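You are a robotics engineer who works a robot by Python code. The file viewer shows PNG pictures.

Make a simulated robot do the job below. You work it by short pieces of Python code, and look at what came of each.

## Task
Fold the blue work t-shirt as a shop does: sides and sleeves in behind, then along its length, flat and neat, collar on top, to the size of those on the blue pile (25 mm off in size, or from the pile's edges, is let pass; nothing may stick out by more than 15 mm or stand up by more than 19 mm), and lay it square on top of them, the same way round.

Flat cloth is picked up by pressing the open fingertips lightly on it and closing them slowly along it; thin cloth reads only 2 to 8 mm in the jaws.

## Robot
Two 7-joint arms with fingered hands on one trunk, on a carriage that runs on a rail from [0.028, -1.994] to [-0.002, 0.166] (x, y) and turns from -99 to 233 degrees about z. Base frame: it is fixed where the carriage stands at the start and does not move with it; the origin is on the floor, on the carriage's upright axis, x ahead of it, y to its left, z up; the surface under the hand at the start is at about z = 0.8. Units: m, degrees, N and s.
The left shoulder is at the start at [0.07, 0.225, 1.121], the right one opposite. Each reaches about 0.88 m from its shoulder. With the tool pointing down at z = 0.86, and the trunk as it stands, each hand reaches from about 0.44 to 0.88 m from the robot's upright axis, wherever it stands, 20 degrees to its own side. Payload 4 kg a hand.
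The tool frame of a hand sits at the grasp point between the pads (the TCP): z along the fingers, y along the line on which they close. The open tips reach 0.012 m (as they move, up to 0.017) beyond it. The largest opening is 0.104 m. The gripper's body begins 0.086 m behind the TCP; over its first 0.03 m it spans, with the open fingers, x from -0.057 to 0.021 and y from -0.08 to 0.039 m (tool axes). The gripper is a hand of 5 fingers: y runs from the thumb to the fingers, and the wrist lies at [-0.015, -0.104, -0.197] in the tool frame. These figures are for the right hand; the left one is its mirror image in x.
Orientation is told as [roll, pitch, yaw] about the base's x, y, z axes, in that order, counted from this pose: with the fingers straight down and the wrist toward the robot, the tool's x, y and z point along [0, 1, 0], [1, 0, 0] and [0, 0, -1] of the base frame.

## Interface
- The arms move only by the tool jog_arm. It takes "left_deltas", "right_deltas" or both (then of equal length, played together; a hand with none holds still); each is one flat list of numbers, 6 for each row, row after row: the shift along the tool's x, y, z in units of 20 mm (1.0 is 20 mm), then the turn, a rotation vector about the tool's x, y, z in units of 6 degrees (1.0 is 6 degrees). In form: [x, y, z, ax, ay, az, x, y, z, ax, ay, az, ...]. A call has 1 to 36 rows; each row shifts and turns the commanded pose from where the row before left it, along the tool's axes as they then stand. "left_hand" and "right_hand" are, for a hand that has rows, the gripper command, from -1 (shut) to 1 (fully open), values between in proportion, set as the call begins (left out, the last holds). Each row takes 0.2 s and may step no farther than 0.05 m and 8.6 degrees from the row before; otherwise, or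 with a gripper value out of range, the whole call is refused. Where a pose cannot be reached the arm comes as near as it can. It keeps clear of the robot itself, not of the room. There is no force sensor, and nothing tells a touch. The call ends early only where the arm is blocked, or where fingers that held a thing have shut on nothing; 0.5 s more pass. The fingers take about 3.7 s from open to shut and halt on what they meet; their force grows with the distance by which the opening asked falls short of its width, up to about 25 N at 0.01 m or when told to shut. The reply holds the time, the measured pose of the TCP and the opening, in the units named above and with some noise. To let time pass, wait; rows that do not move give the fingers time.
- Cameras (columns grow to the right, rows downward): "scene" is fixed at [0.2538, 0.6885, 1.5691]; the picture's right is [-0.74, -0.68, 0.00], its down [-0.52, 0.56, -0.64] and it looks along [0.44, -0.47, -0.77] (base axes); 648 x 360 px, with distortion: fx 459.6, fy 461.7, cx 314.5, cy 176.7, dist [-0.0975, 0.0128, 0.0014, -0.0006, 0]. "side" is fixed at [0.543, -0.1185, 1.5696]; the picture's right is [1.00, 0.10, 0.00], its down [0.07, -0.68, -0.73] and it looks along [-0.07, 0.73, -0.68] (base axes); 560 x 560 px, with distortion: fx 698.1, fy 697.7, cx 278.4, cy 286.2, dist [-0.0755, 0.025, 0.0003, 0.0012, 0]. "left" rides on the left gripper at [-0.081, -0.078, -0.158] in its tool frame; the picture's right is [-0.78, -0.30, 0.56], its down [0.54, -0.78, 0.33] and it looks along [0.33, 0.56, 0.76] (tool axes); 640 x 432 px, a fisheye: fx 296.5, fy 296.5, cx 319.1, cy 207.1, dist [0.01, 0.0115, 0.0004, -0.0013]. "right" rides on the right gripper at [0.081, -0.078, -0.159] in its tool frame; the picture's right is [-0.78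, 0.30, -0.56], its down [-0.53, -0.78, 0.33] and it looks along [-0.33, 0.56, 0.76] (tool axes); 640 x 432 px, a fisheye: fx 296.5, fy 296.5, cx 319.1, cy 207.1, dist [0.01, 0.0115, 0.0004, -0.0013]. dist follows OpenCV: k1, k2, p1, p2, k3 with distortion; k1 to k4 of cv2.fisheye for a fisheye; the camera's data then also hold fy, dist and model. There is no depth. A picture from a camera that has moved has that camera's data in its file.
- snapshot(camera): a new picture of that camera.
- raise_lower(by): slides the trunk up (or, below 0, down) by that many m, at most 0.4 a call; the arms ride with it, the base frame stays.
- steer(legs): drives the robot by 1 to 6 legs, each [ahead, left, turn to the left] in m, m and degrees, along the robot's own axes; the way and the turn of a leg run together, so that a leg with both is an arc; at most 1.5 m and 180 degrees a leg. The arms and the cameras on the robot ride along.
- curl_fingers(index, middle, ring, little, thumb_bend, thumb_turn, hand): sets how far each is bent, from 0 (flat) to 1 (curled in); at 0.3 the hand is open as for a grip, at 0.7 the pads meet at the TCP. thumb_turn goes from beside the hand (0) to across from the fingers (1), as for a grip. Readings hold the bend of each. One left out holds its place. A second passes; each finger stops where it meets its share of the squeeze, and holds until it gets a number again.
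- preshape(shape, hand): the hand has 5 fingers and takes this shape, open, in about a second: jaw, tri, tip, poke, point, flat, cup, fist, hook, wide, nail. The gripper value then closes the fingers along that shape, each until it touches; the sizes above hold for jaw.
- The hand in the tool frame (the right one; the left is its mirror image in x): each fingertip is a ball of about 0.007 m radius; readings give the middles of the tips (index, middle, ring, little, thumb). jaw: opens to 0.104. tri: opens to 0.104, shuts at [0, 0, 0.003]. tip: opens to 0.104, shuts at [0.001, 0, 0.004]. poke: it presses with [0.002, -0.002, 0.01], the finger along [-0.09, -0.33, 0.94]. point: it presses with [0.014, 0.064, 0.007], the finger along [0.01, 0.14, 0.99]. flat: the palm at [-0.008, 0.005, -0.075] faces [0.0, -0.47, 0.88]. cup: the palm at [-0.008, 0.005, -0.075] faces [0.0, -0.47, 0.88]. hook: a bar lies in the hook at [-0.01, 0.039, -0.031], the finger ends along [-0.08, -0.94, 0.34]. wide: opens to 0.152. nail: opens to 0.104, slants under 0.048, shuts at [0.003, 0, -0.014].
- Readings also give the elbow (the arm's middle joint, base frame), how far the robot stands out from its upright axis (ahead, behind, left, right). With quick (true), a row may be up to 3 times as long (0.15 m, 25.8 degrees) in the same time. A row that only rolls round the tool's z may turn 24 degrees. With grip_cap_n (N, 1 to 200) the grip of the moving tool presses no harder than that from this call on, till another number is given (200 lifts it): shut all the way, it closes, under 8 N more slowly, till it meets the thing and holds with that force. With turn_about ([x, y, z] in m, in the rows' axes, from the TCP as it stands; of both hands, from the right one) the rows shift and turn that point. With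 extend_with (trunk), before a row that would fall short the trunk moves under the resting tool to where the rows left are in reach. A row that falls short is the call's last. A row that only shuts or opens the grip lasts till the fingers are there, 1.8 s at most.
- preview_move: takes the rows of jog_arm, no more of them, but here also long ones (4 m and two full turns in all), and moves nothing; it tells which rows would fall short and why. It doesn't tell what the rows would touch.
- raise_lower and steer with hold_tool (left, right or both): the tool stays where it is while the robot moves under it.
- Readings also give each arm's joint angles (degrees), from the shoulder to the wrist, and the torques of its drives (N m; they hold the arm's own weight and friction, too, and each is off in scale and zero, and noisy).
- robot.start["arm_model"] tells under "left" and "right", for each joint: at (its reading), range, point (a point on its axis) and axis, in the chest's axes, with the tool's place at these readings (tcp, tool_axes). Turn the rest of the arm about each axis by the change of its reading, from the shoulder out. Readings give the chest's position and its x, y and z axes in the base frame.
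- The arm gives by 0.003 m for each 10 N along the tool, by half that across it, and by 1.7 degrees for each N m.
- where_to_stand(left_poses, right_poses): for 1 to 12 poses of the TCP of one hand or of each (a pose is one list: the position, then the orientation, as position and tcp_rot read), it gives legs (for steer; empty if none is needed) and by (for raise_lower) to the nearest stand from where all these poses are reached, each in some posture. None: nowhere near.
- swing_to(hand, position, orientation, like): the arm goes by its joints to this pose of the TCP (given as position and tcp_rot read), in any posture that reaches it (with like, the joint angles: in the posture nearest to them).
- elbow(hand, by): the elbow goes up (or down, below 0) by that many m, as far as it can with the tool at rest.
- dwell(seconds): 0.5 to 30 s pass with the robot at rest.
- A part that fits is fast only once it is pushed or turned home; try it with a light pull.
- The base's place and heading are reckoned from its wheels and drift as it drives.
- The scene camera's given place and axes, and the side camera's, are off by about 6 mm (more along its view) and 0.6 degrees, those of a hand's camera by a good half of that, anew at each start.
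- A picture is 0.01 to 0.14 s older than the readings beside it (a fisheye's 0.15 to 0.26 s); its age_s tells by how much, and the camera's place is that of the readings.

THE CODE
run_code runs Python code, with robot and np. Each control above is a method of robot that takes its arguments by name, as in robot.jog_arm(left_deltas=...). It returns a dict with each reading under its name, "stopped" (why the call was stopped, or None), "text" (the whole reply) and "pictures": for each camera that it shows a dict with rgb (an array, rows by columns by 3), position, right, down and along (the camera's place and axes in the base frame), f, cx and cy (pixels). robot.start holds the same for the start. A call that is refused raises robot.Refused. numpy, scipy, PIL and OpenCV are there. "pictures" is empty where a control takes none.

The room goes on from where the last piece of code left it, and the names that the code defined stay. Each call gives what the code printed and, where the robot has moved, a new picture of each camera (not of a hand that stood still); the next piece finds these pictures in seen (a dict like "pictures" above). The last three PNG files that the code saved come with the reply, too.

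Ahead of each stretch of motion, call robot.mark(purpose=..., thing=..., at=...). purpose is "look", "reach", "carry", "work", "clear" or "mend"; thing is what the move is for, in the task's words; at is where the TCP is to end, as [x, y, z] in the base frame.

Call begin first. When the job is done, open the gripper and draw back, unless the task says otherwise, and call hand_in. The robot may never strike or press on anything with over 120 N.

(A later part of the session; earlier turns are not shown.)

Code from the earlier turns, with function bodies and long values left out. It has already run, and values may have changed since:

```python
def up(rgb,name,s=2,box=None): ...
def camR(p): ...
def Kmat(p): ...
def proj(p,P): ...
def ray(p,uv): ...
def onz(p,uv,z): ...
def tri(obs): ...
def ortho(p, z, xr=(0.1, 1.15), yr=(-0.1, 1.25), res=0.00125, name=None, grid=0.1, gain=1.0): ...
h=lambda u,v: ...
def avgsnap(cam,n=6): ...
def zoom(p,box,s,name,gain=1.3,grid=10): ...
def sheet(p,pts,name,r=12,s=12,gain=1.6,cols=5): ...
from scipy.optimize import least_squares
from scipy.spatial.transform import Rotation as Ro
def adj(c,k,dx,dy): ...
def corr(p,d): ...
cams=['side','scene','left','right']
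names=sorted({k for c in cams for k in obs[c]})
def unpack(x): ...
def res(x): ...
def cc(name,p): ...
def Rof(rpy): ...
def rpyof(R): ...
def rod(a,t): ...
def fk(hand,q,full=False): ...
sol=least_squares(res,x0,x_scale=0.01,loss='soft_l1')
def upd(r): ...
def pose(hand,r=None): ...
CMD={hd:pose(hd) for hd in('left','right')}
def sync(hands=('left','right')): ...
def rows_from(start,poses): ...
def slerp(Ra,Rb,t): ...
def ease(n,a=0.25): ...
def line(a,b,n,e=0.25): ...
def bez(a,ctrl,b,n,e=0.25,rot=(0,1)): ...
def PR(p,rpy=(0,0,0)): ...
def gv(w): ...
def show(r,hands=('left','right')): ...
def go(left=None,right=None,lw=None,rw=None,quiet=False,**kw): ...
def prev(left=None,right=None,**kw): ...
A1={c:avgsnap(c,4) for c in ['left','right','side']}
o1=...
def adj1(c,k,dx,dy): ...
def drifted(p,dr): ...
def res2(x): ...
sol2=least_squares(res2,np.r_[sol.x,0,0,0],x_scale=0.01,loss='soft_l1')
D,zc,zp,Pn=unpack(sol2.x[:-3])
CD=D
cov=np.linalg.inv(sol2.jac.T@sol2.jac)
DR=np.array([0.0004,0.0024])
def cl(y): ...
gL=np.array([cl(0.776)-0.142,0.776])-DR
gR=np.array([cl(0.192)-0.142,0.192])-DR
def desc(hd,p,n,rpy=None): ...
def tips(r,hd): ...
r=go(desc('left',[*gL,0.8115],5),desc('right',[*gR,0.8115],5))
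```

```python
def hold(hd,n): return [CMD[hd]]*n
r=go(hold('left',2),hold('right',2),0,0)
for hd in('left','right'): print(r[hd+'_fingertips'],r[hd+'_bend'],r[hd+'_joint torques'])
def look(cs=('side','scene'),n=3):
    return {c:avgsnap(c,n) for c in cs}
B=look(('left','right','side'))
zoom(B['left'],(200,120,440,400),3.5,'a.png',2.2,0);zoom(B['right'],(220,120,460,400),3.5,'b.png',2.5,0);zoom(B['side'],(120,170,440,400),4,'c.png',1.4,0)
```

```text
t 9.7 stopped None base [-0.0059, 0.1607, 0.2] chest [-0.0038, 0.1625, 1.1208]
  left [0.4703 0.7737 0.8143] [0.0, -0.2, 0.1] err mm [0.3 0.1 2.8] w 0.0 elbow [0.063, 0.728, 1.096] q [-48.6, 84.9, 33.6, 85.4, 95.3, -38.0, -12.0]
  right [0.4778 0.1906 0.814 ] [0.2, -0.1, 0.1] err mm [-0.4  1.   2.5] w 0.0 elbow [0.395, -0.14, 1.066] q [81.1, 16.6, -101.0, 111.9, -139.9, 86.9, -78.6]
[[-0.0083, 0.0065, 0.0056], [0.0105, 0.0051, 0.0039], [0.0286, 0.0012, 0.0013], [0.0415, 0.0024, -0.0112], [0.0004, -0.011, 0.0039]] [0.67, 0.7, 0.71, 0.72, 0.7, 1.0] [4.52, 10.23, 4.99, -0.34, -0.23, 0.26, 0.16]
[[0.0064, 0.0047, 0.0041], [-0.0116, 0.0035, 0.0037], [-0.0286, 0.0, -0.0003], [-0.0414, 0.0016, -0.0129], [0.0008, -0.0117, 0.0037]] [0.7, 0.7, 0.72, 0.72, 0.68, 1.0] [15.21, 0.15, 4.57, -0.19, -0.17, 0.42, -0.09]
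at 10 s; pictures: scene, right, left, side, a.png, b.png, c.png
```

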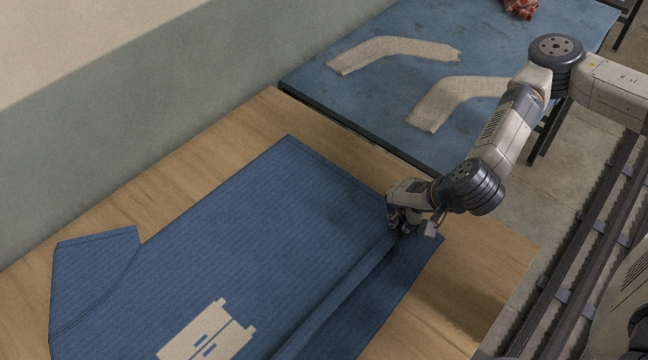

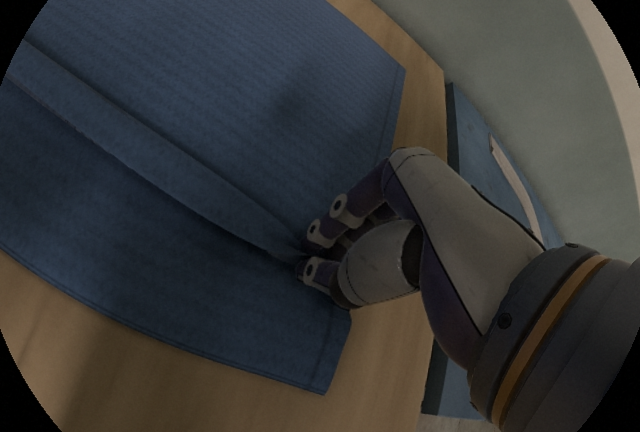

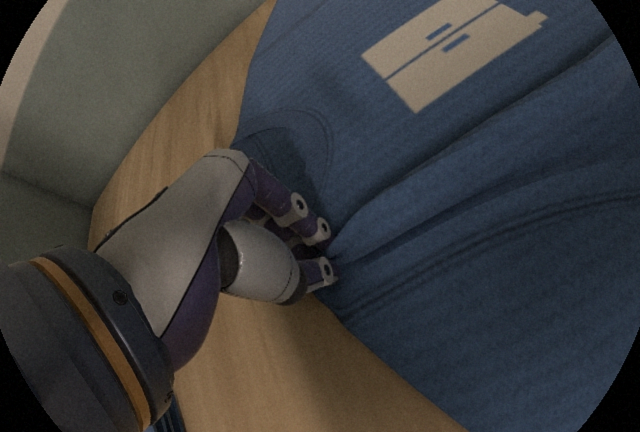

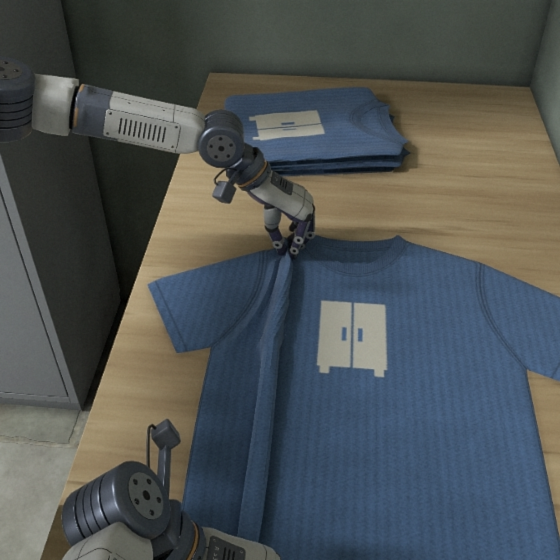

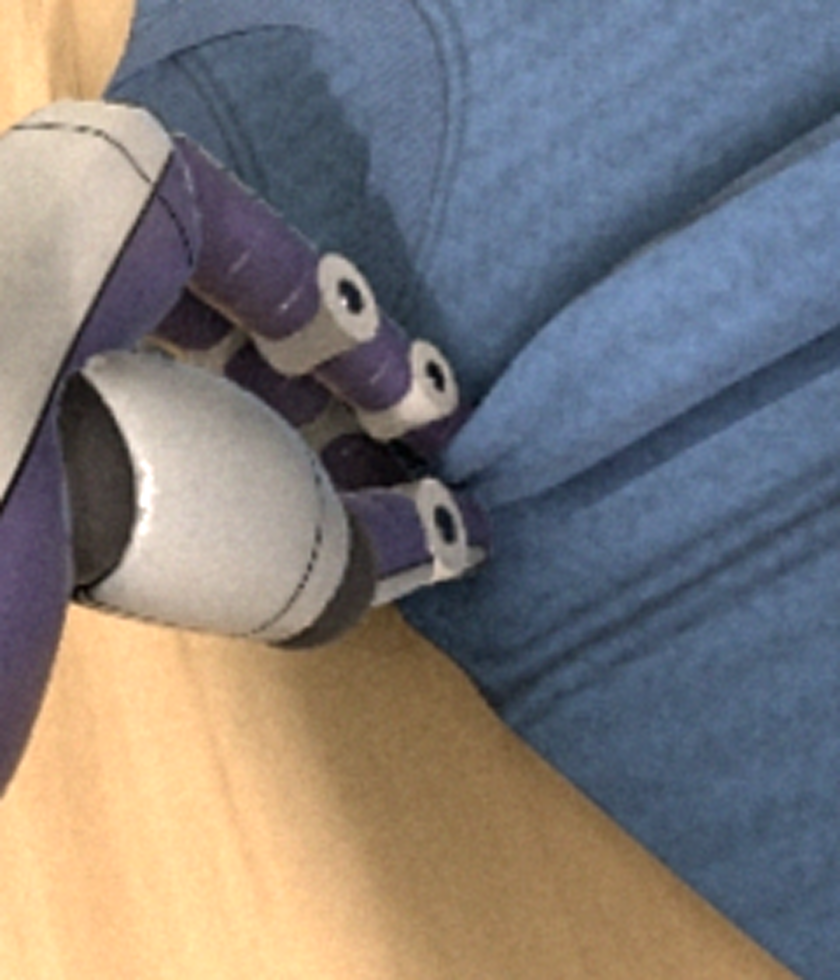

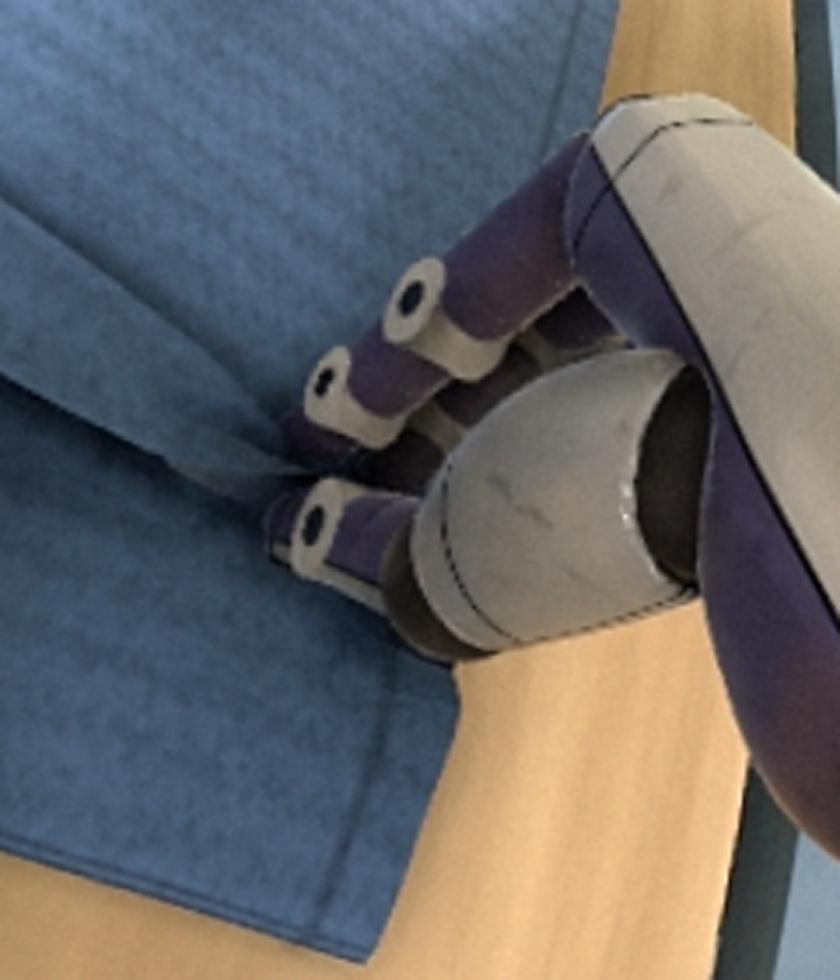

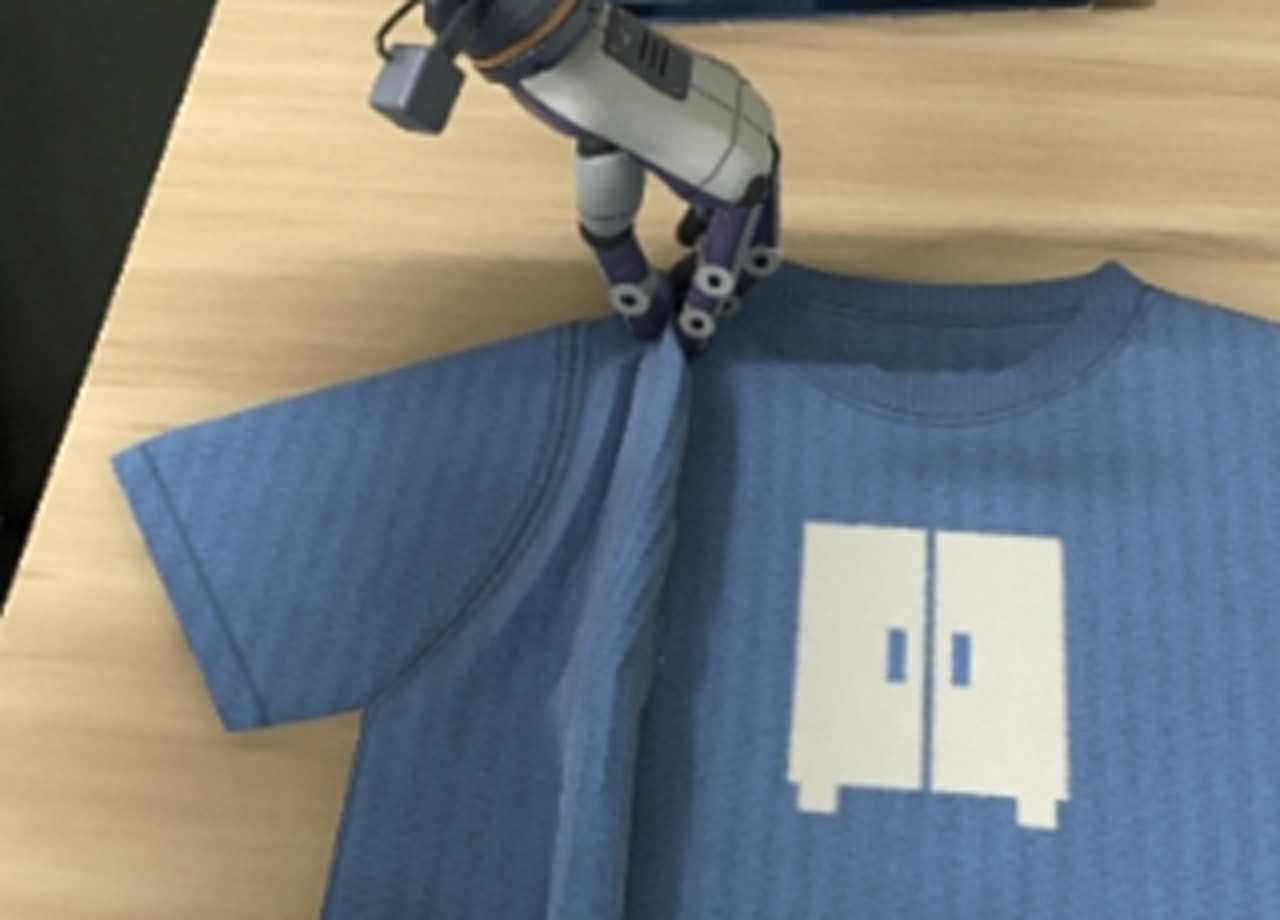

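```python
robot.mark(purpose='work',thing='blue work t-shirt: fold near side and sleeve in behind',at=[0.62,0.775,1.05])
L=bez(CMD['left'],[[gL[0]+0.005,gL[1],0.90]],PR([0.612,gL[1]+0.001,1.052]),14)
Rr=bez(CMD['right'],[[gR[0]+0.005,gR[1],0.90]],PR([0.625,gR[1]-0.001,1.052]),14)
print(prev(L,Rr))
r=go(L,Rr)
```

```text
every row is in reach
t 13.1 stopped None base [-0.0059, 0.1607, 0.2] chest [-0.0024, 0.1629, 1.1216]
  left [0.6126 0.7746 1.0507] [0.0, 0.0, 0.1] err mm [ 0.6 -0.  -1.3] w 0.0 elbow [0.207, 0.683, 1.219] q [-50.5, 117.7, 45.6, 52.5, 119.9, -58.7, -18.9]
  right [0.6254 0.1891 1.0517] [0.0, 0.0, 0.1] err mm [ 0.4  0.5 -0.3] w 0.0 elbow [0.397, -0.116, 1.188] q [100.9, 12.5, -83.2, 81.4, -115.2, 87.0, -111.9]
at 13 s; pictures: scene, right, left, side
```

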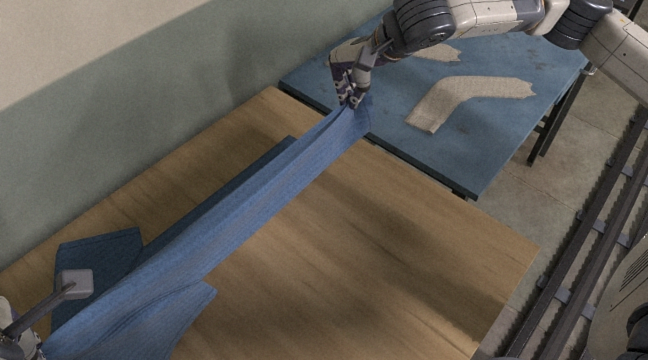

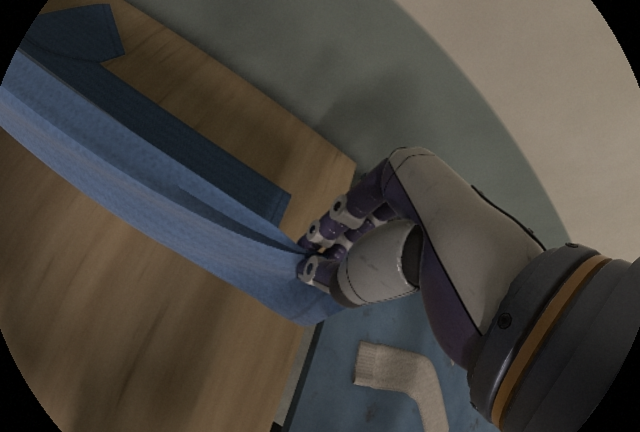

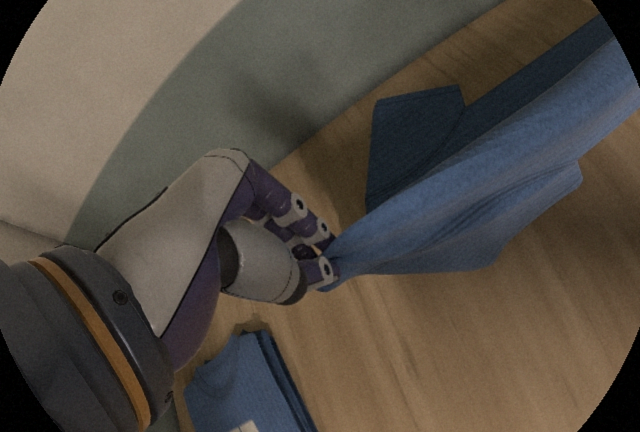

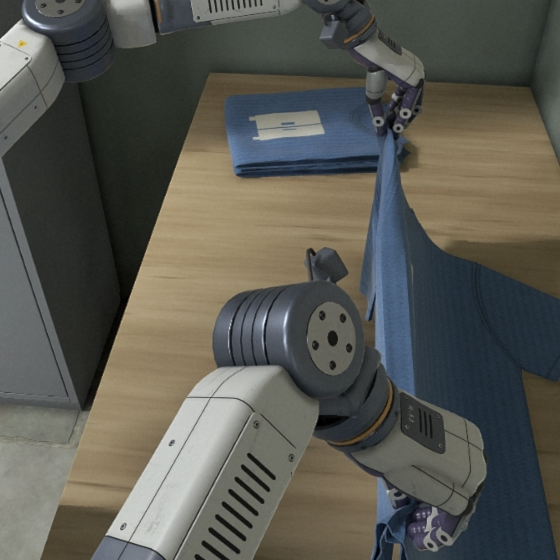

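```python
def cc(name,p):
    q=corr(p,CD[name])
    return q if name in('side','scene') else drifted(q,[DR[0],DR[1],0])
def look(cs=('side','scene'),n=3):
    return {c:cc(c,avgsnap(c,n)) for c in cs}
B=look(('left','right','side','scene'))
print('hf',onz(B['scene'],(290,135),0.802),onz(B['right'],(291,195),0.802))
print('sleeve low',tri([(B['scene'],(217,292)),(B['left'],(582,180))]))
print('sleeve tip',tri([(B['side'],(362,289)),(B['left'],(490,267))]))
print('hem near',tri([(B['scene'],(369,133)),(B['right'],(305,326))]))
zoom(B['side'],(300,100,560,560),2.5,'a.png',1.5,20);zoom(B['scene'],(20,70,400,360),3.4,'b.png',1.8,20);zoom(B['right'],(120,120,400,360),4,'c.png',2.2,20)
```

```text
hf [[0.82919106 0.14709502 0.802     ]] [[0.83135222 0.14990533 0.802     ]]
sleeve low (array([0.59907024, 0.54567513, 0.89498057]), [0.0001, 0.0001])
sleeve tip (array([0.59384897, 0.67941352, 0.82496955]), [0.0039, 0.0039])
hem near (array([0.61355087, 0.1251688 , 0.93731571]), [0.0076, 0.0076])
at 14 s; pictures: a.png, b.png, c.png
```

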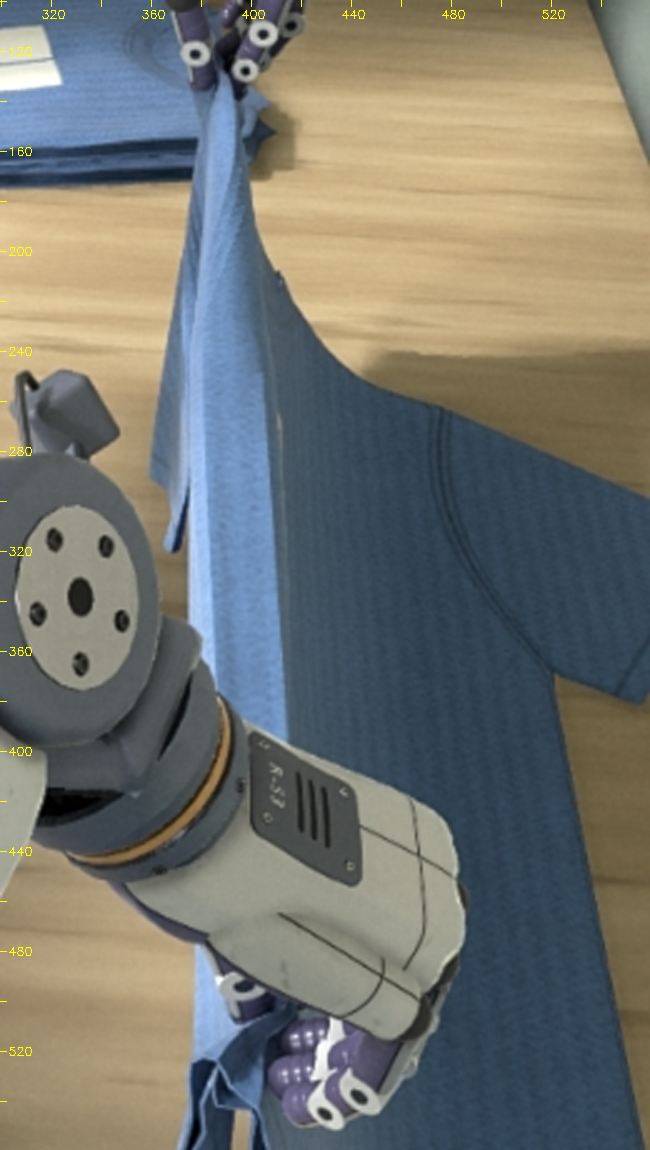

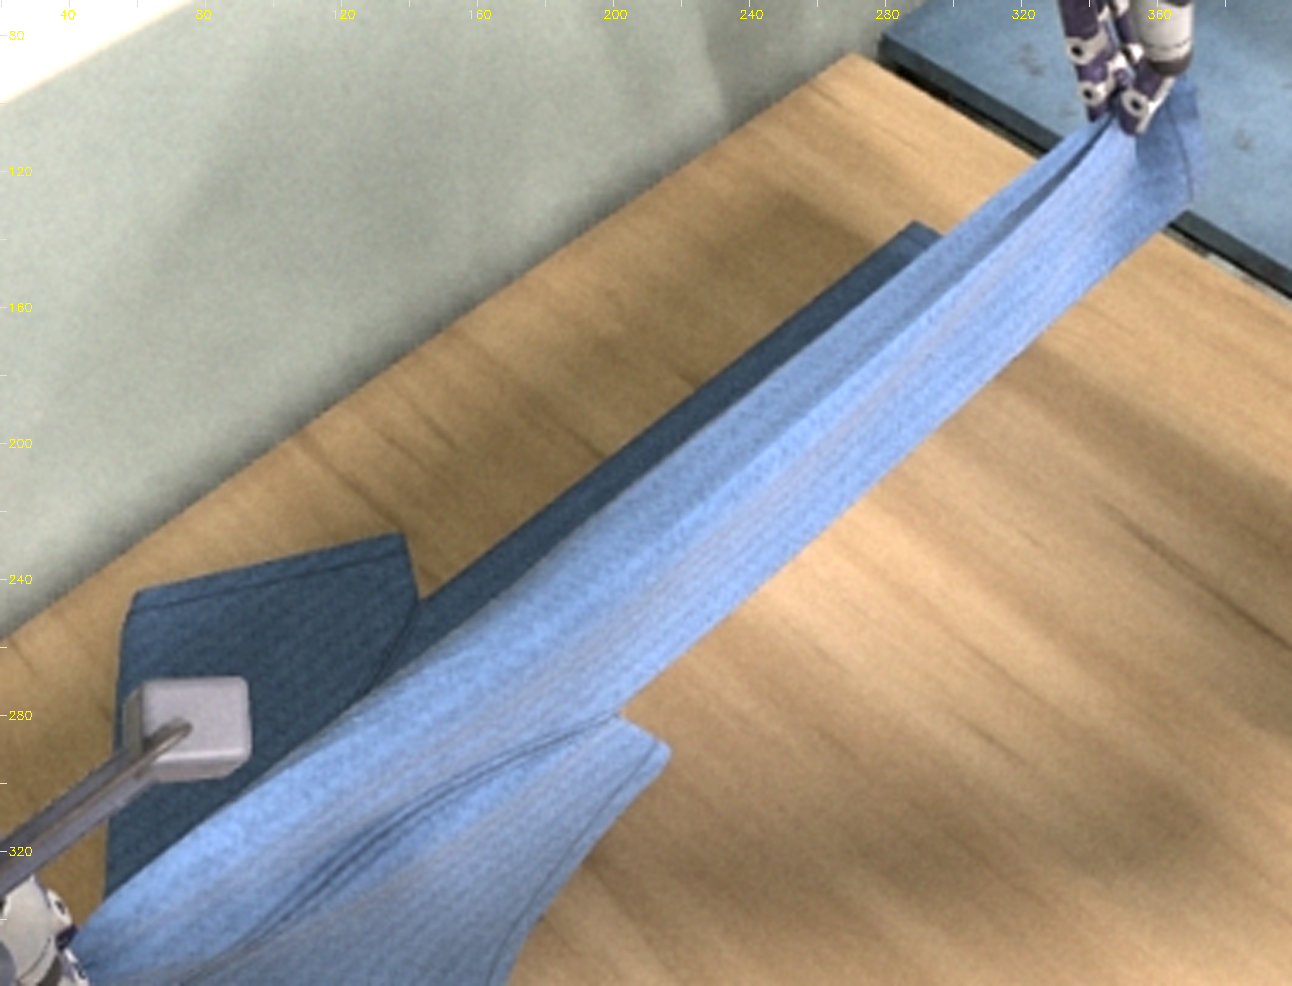

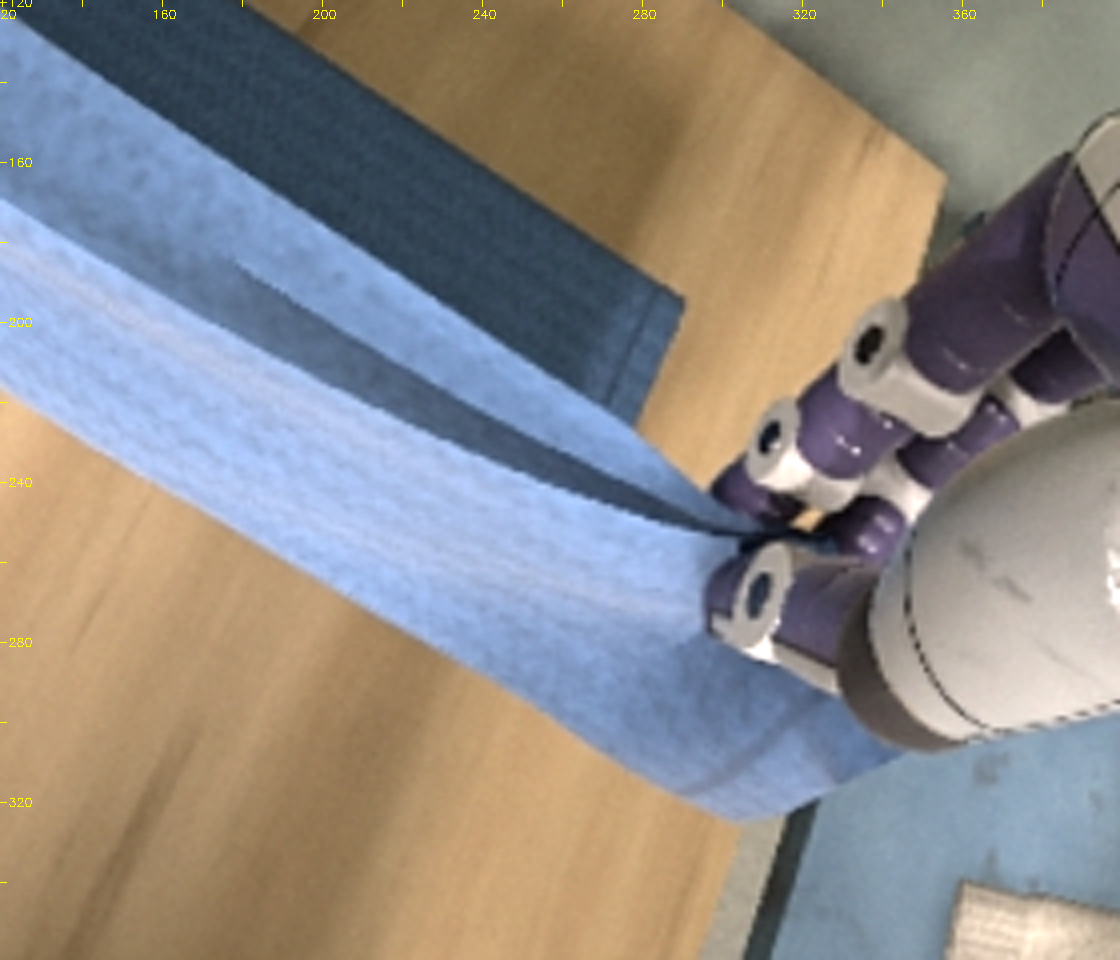

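```python
robot.mark(purpose='work',thing='blue work t-shirt: lay the near side and sleeve in behind',at=[0.372,0.775,0.831])
L=bez(CMD['left'],[[0.50,0.7746,0.93],[0.44,0.7746,0.85]],PR([0.372,0.7746,0.831],(0,-35,0)),18,e=0.2)
Rr=bez(CMD['right'],[[0.511,0.1886,0.93],[0.45,0.1886,0.85]],PR([0.381,0.1886,0.831],(0,-35,0)),18,e=0.2)
t=prev(L,Rr); print(t)
if t.startswith('every'): r=go(L,Rr)
```

```text
every row is in reach
t 18.0 stopped None base [-0.0059, 0.1607, 0.2] chest [-0.0027, 0.1632, 1.1205]
  left [0.372  0.7748 0.8302] [-0.3, -35.0, 0.3] err mm [ 0.   0.2 -0.8] w 0.0 elbow [-0.087, 0.6041, 0.907] q [-38.3, 36.7, 53.7, 99.8, 103.5, -40.5, -55.1]
  right [0.381  0.1895 0.8313] [-0.1, -35.1, -0.1] err mm [0.  0.9 0.3] w 0.0 elbow [0.382, 0.065, 1.158] q [99.4, -19.4, -136.2, 128.5, -143.8, 115.1, -19.5]
at 18 s; pictures: scene, right, left, side
```

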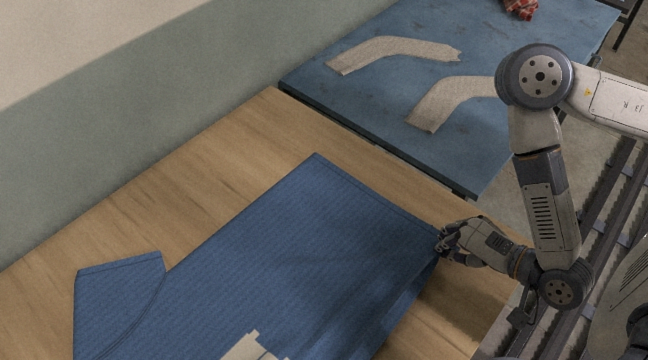

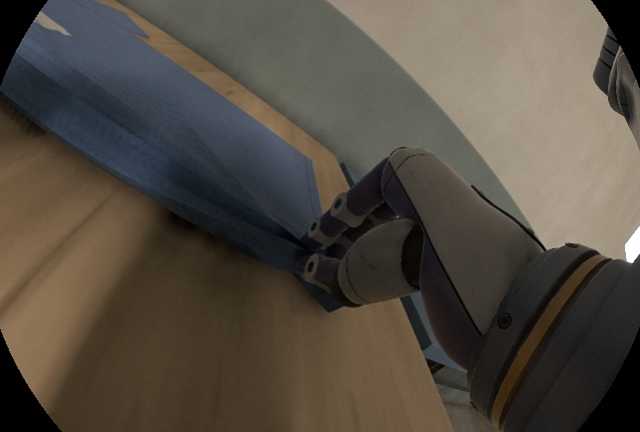

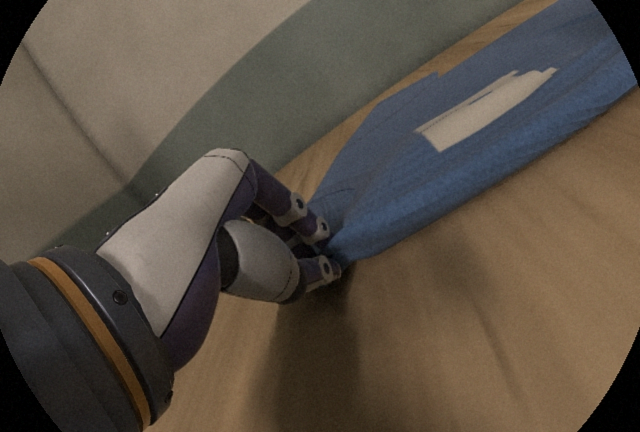

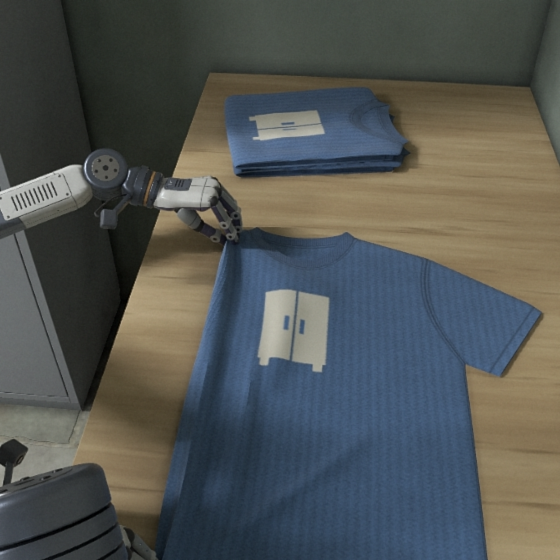

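```python
B=look(('left','right','side','scene'))
ortho(B['side'],0.806,xr=(0.25,0.95),yr=(0.1,0.95),res=0.0008,name='a.png',gain=1.4,grid=0.05)
ortho(B['scene'],0.806,xr=(0.25,0.95),yr=(0.1,0.95),res=0.0008,name='b.png',gain=1.9,grid=0.05)
im=np.hstack([B['left']['rgb'][:330,250:],B['right']['rgb'][:330,:400]]); up(np.clip(im*2.2,0,255).astype(np.uint8),'c.png',2)
```

```text
at 18 s; pictures: a.png, b.png, c.png
```

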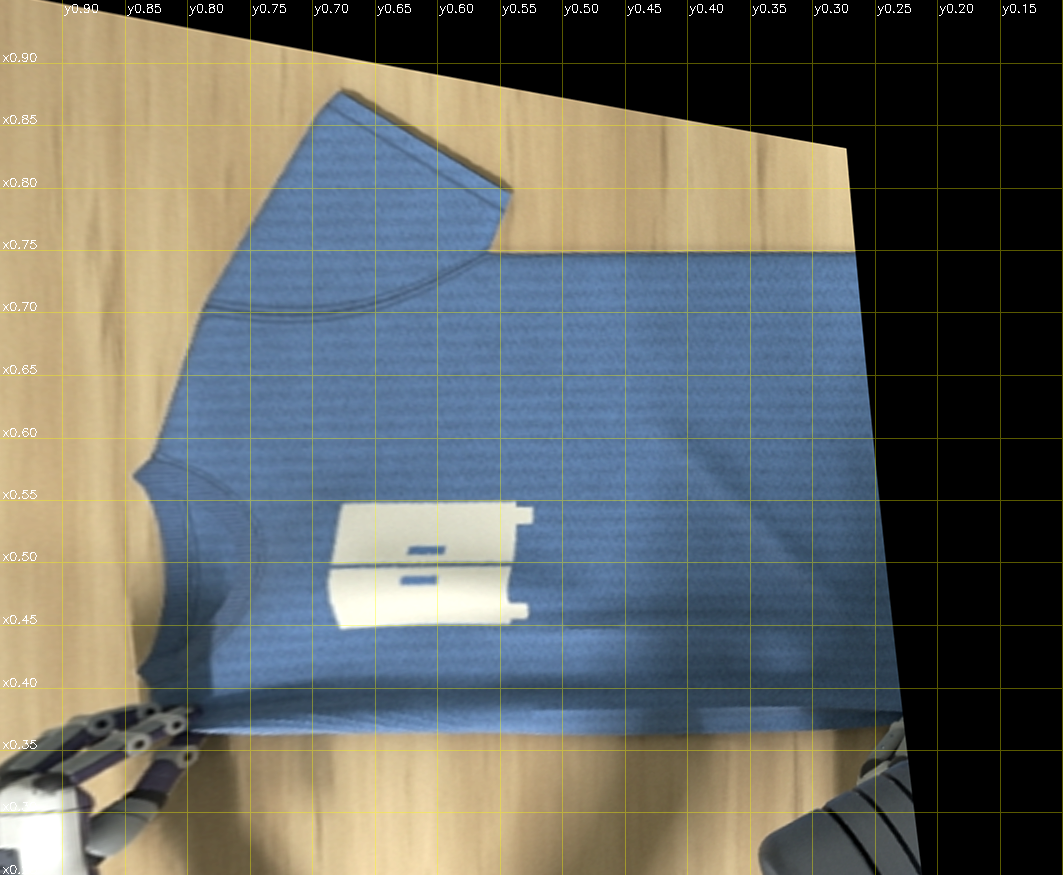

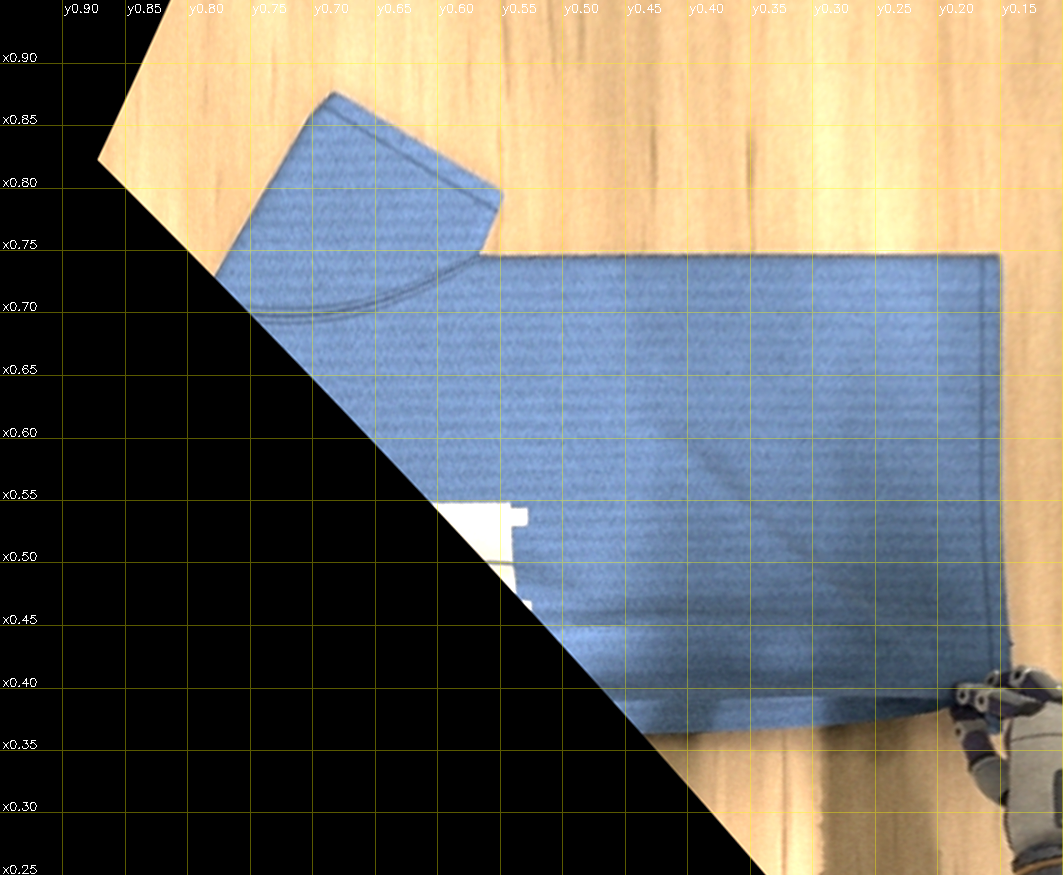

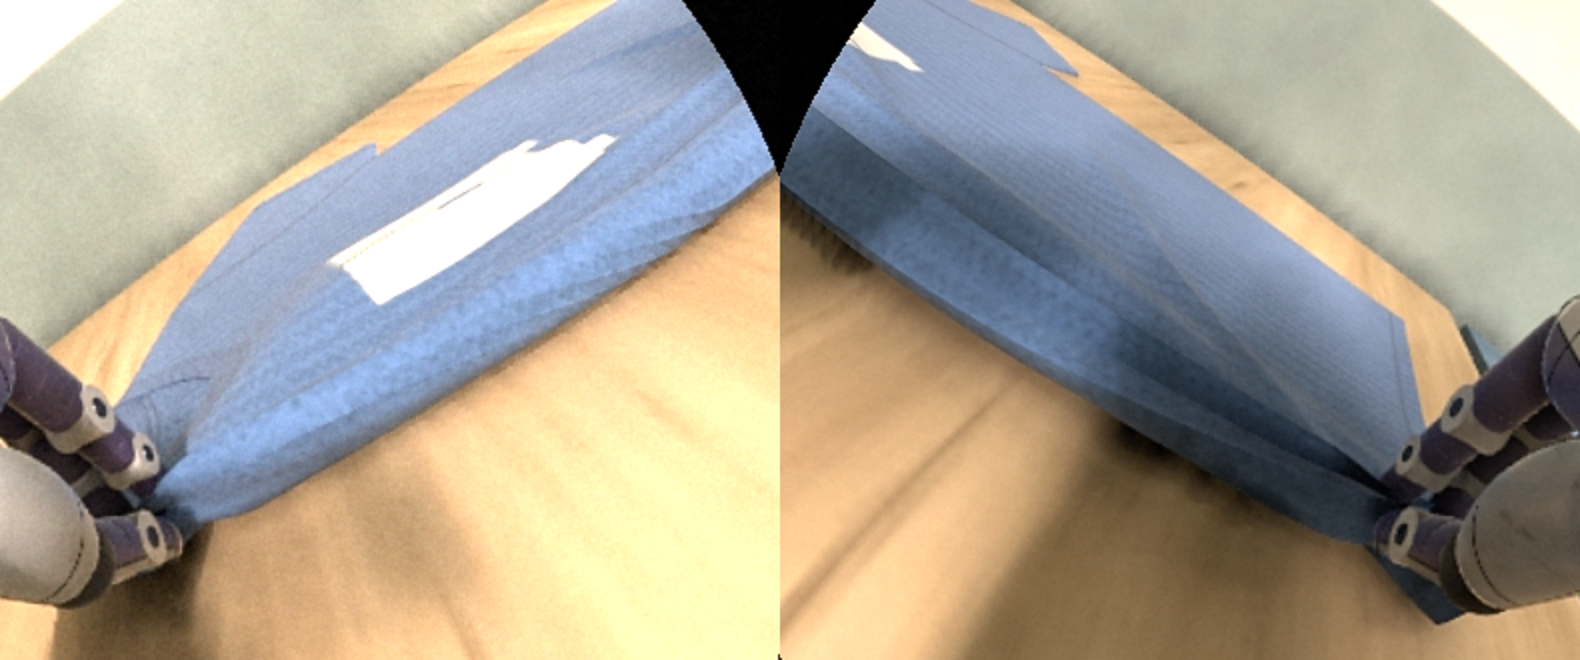

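```python
zoom(B['side'],(230,220,370,390),6,'a.png',1.2,10);zoom(B['left'],(390,40,590,180),7,'b.png',1.7,10)
```

```text
at 18 s; pictures: a.png, b.png
```

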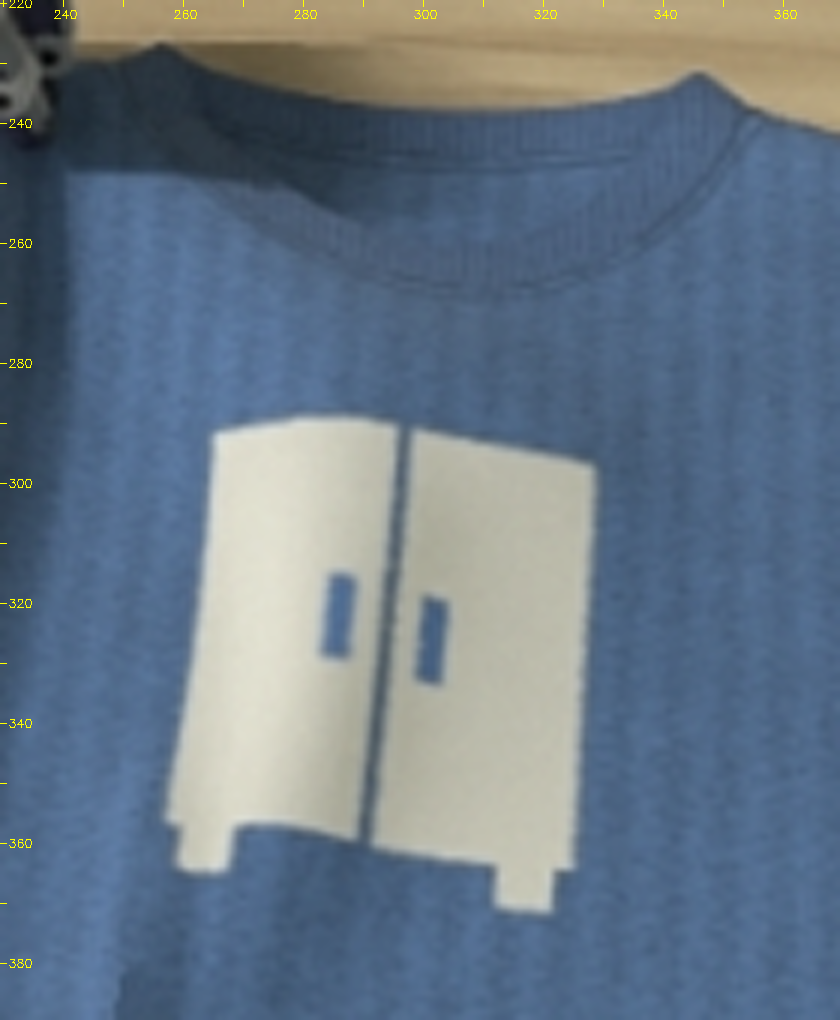

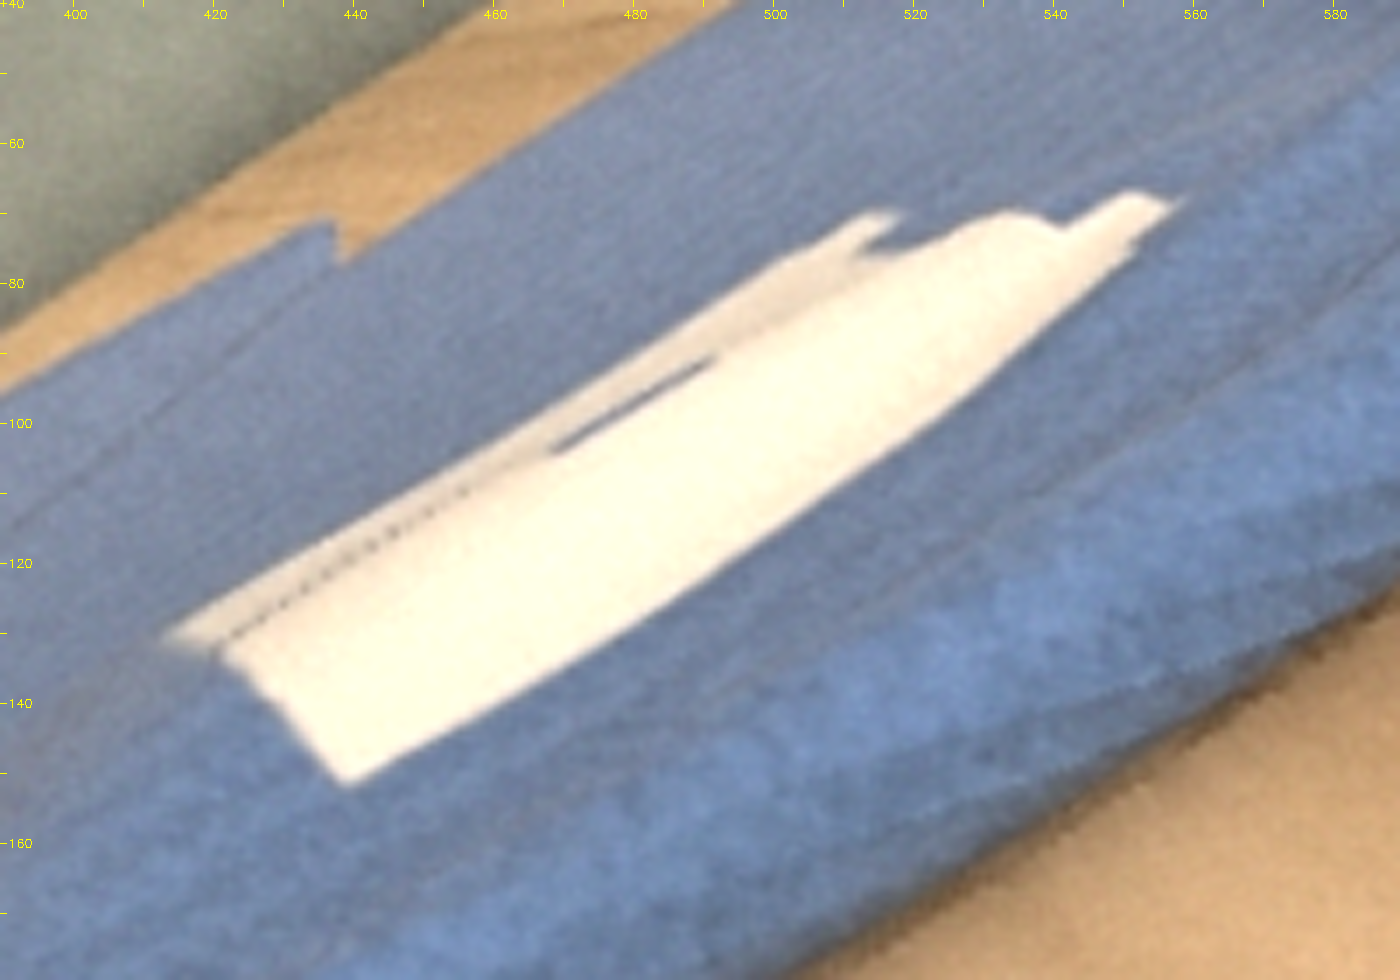

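```python
def Z(box,s,x,y): return (box[0]+x/s-0.5,box[1]+y/s-0.5)
a=lambda x,y:Z((230,220),6,x,y); b=lambda x,y:Z((390,40),7,x,y)
for nm,p,q in [('ptn',a(213,433),b(348,790)),('ptf',a(597,464),b(155,638)),('pfn',a(175,871),b(1188,200)),('pff',a(553,914),b(872,208)),('mid top',a(404,427),b(210,648))]:
    print(nm,tri([(B['side'],p),(B['left'],q)]))
print('apf',tri([(B['side'],(466,365)),(B['left'],b(338,268))]))
```

```text
ptn (array([0.44811313, 0.67073567, 0.81416055]), [0.0009, 0.0009])
ptf (array([0.54821234, 0.67320611, 0.81158261]), [0.0014, 0.0014])
pfn (array([0.45669241, 0.52408254, 0.81140482]), [0.0012, 0.0012])
pff (array([0.54544713, 0.52494395, 0.8051774 ]), [0.0005, 0.0005])
mid top (array([0.49789265, 0.67102347, 0.82160667]), [0.0012, 0.0012])
apf (array([0.75175034, 0.56302268, 0.8022265 ]), [0.0017, 0.0017])
at 18 s; pictures: none, as the robot has not moved
```

```python
robot.mark(purpose='mend',thing='blue work t-shirt: near sleeve not flat under the body, lift it free',at=[0.61,0.775,1.052])
L=bez(CMD['left'],[[0.47,0.7746,0.95]],PR([0.608,0.7746,1.052],(0,-25,0)),12)
Rr=bez(CMD['right'],[[0.48,0.1886,0.95]],PR([0.617,0.1886,1.052],(0,-25,0)),12)
t=prev(L,Rr); print(t)
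if t.startswith('every'):
    r=go(L,Rr)
    B=look(('left','right','side','scene'))
    zoom(B['side'],(300,100,560,400),3.5,'a.png',1.5,20);zoom(B['left'],(300,100,640,400),3.4,'b.png',1.8,20)
```

```text
every row is in reach
t 21.1 stopped None base [-0.0059, 0.1607, 0.2] chest [-0.0026, 0.163, 1.1202]
  left [0.6088 0.7746 1.0517] [0.1, -25.4, -0.2] err mm [ 0.8  0.  -0.3] w 0.0 elbow [0.117, 0.722, 1.162] q [-37.1, 98.6, 39.6, 75.9, 110.6, -32.5, -16.4]
  right [0.617  0.1891 1.0521] [-0.2, -25.2, -0.1] err mm [0.  0.5 0.1] w 0.0 elbow [0.364, -0.124, 1.275] q [118.8, 13.7, -111.1, 102.4, -129.9, 73.0, -78.7]
at 22 s; pictures: scene, right, left, side, a.png, b.png
```

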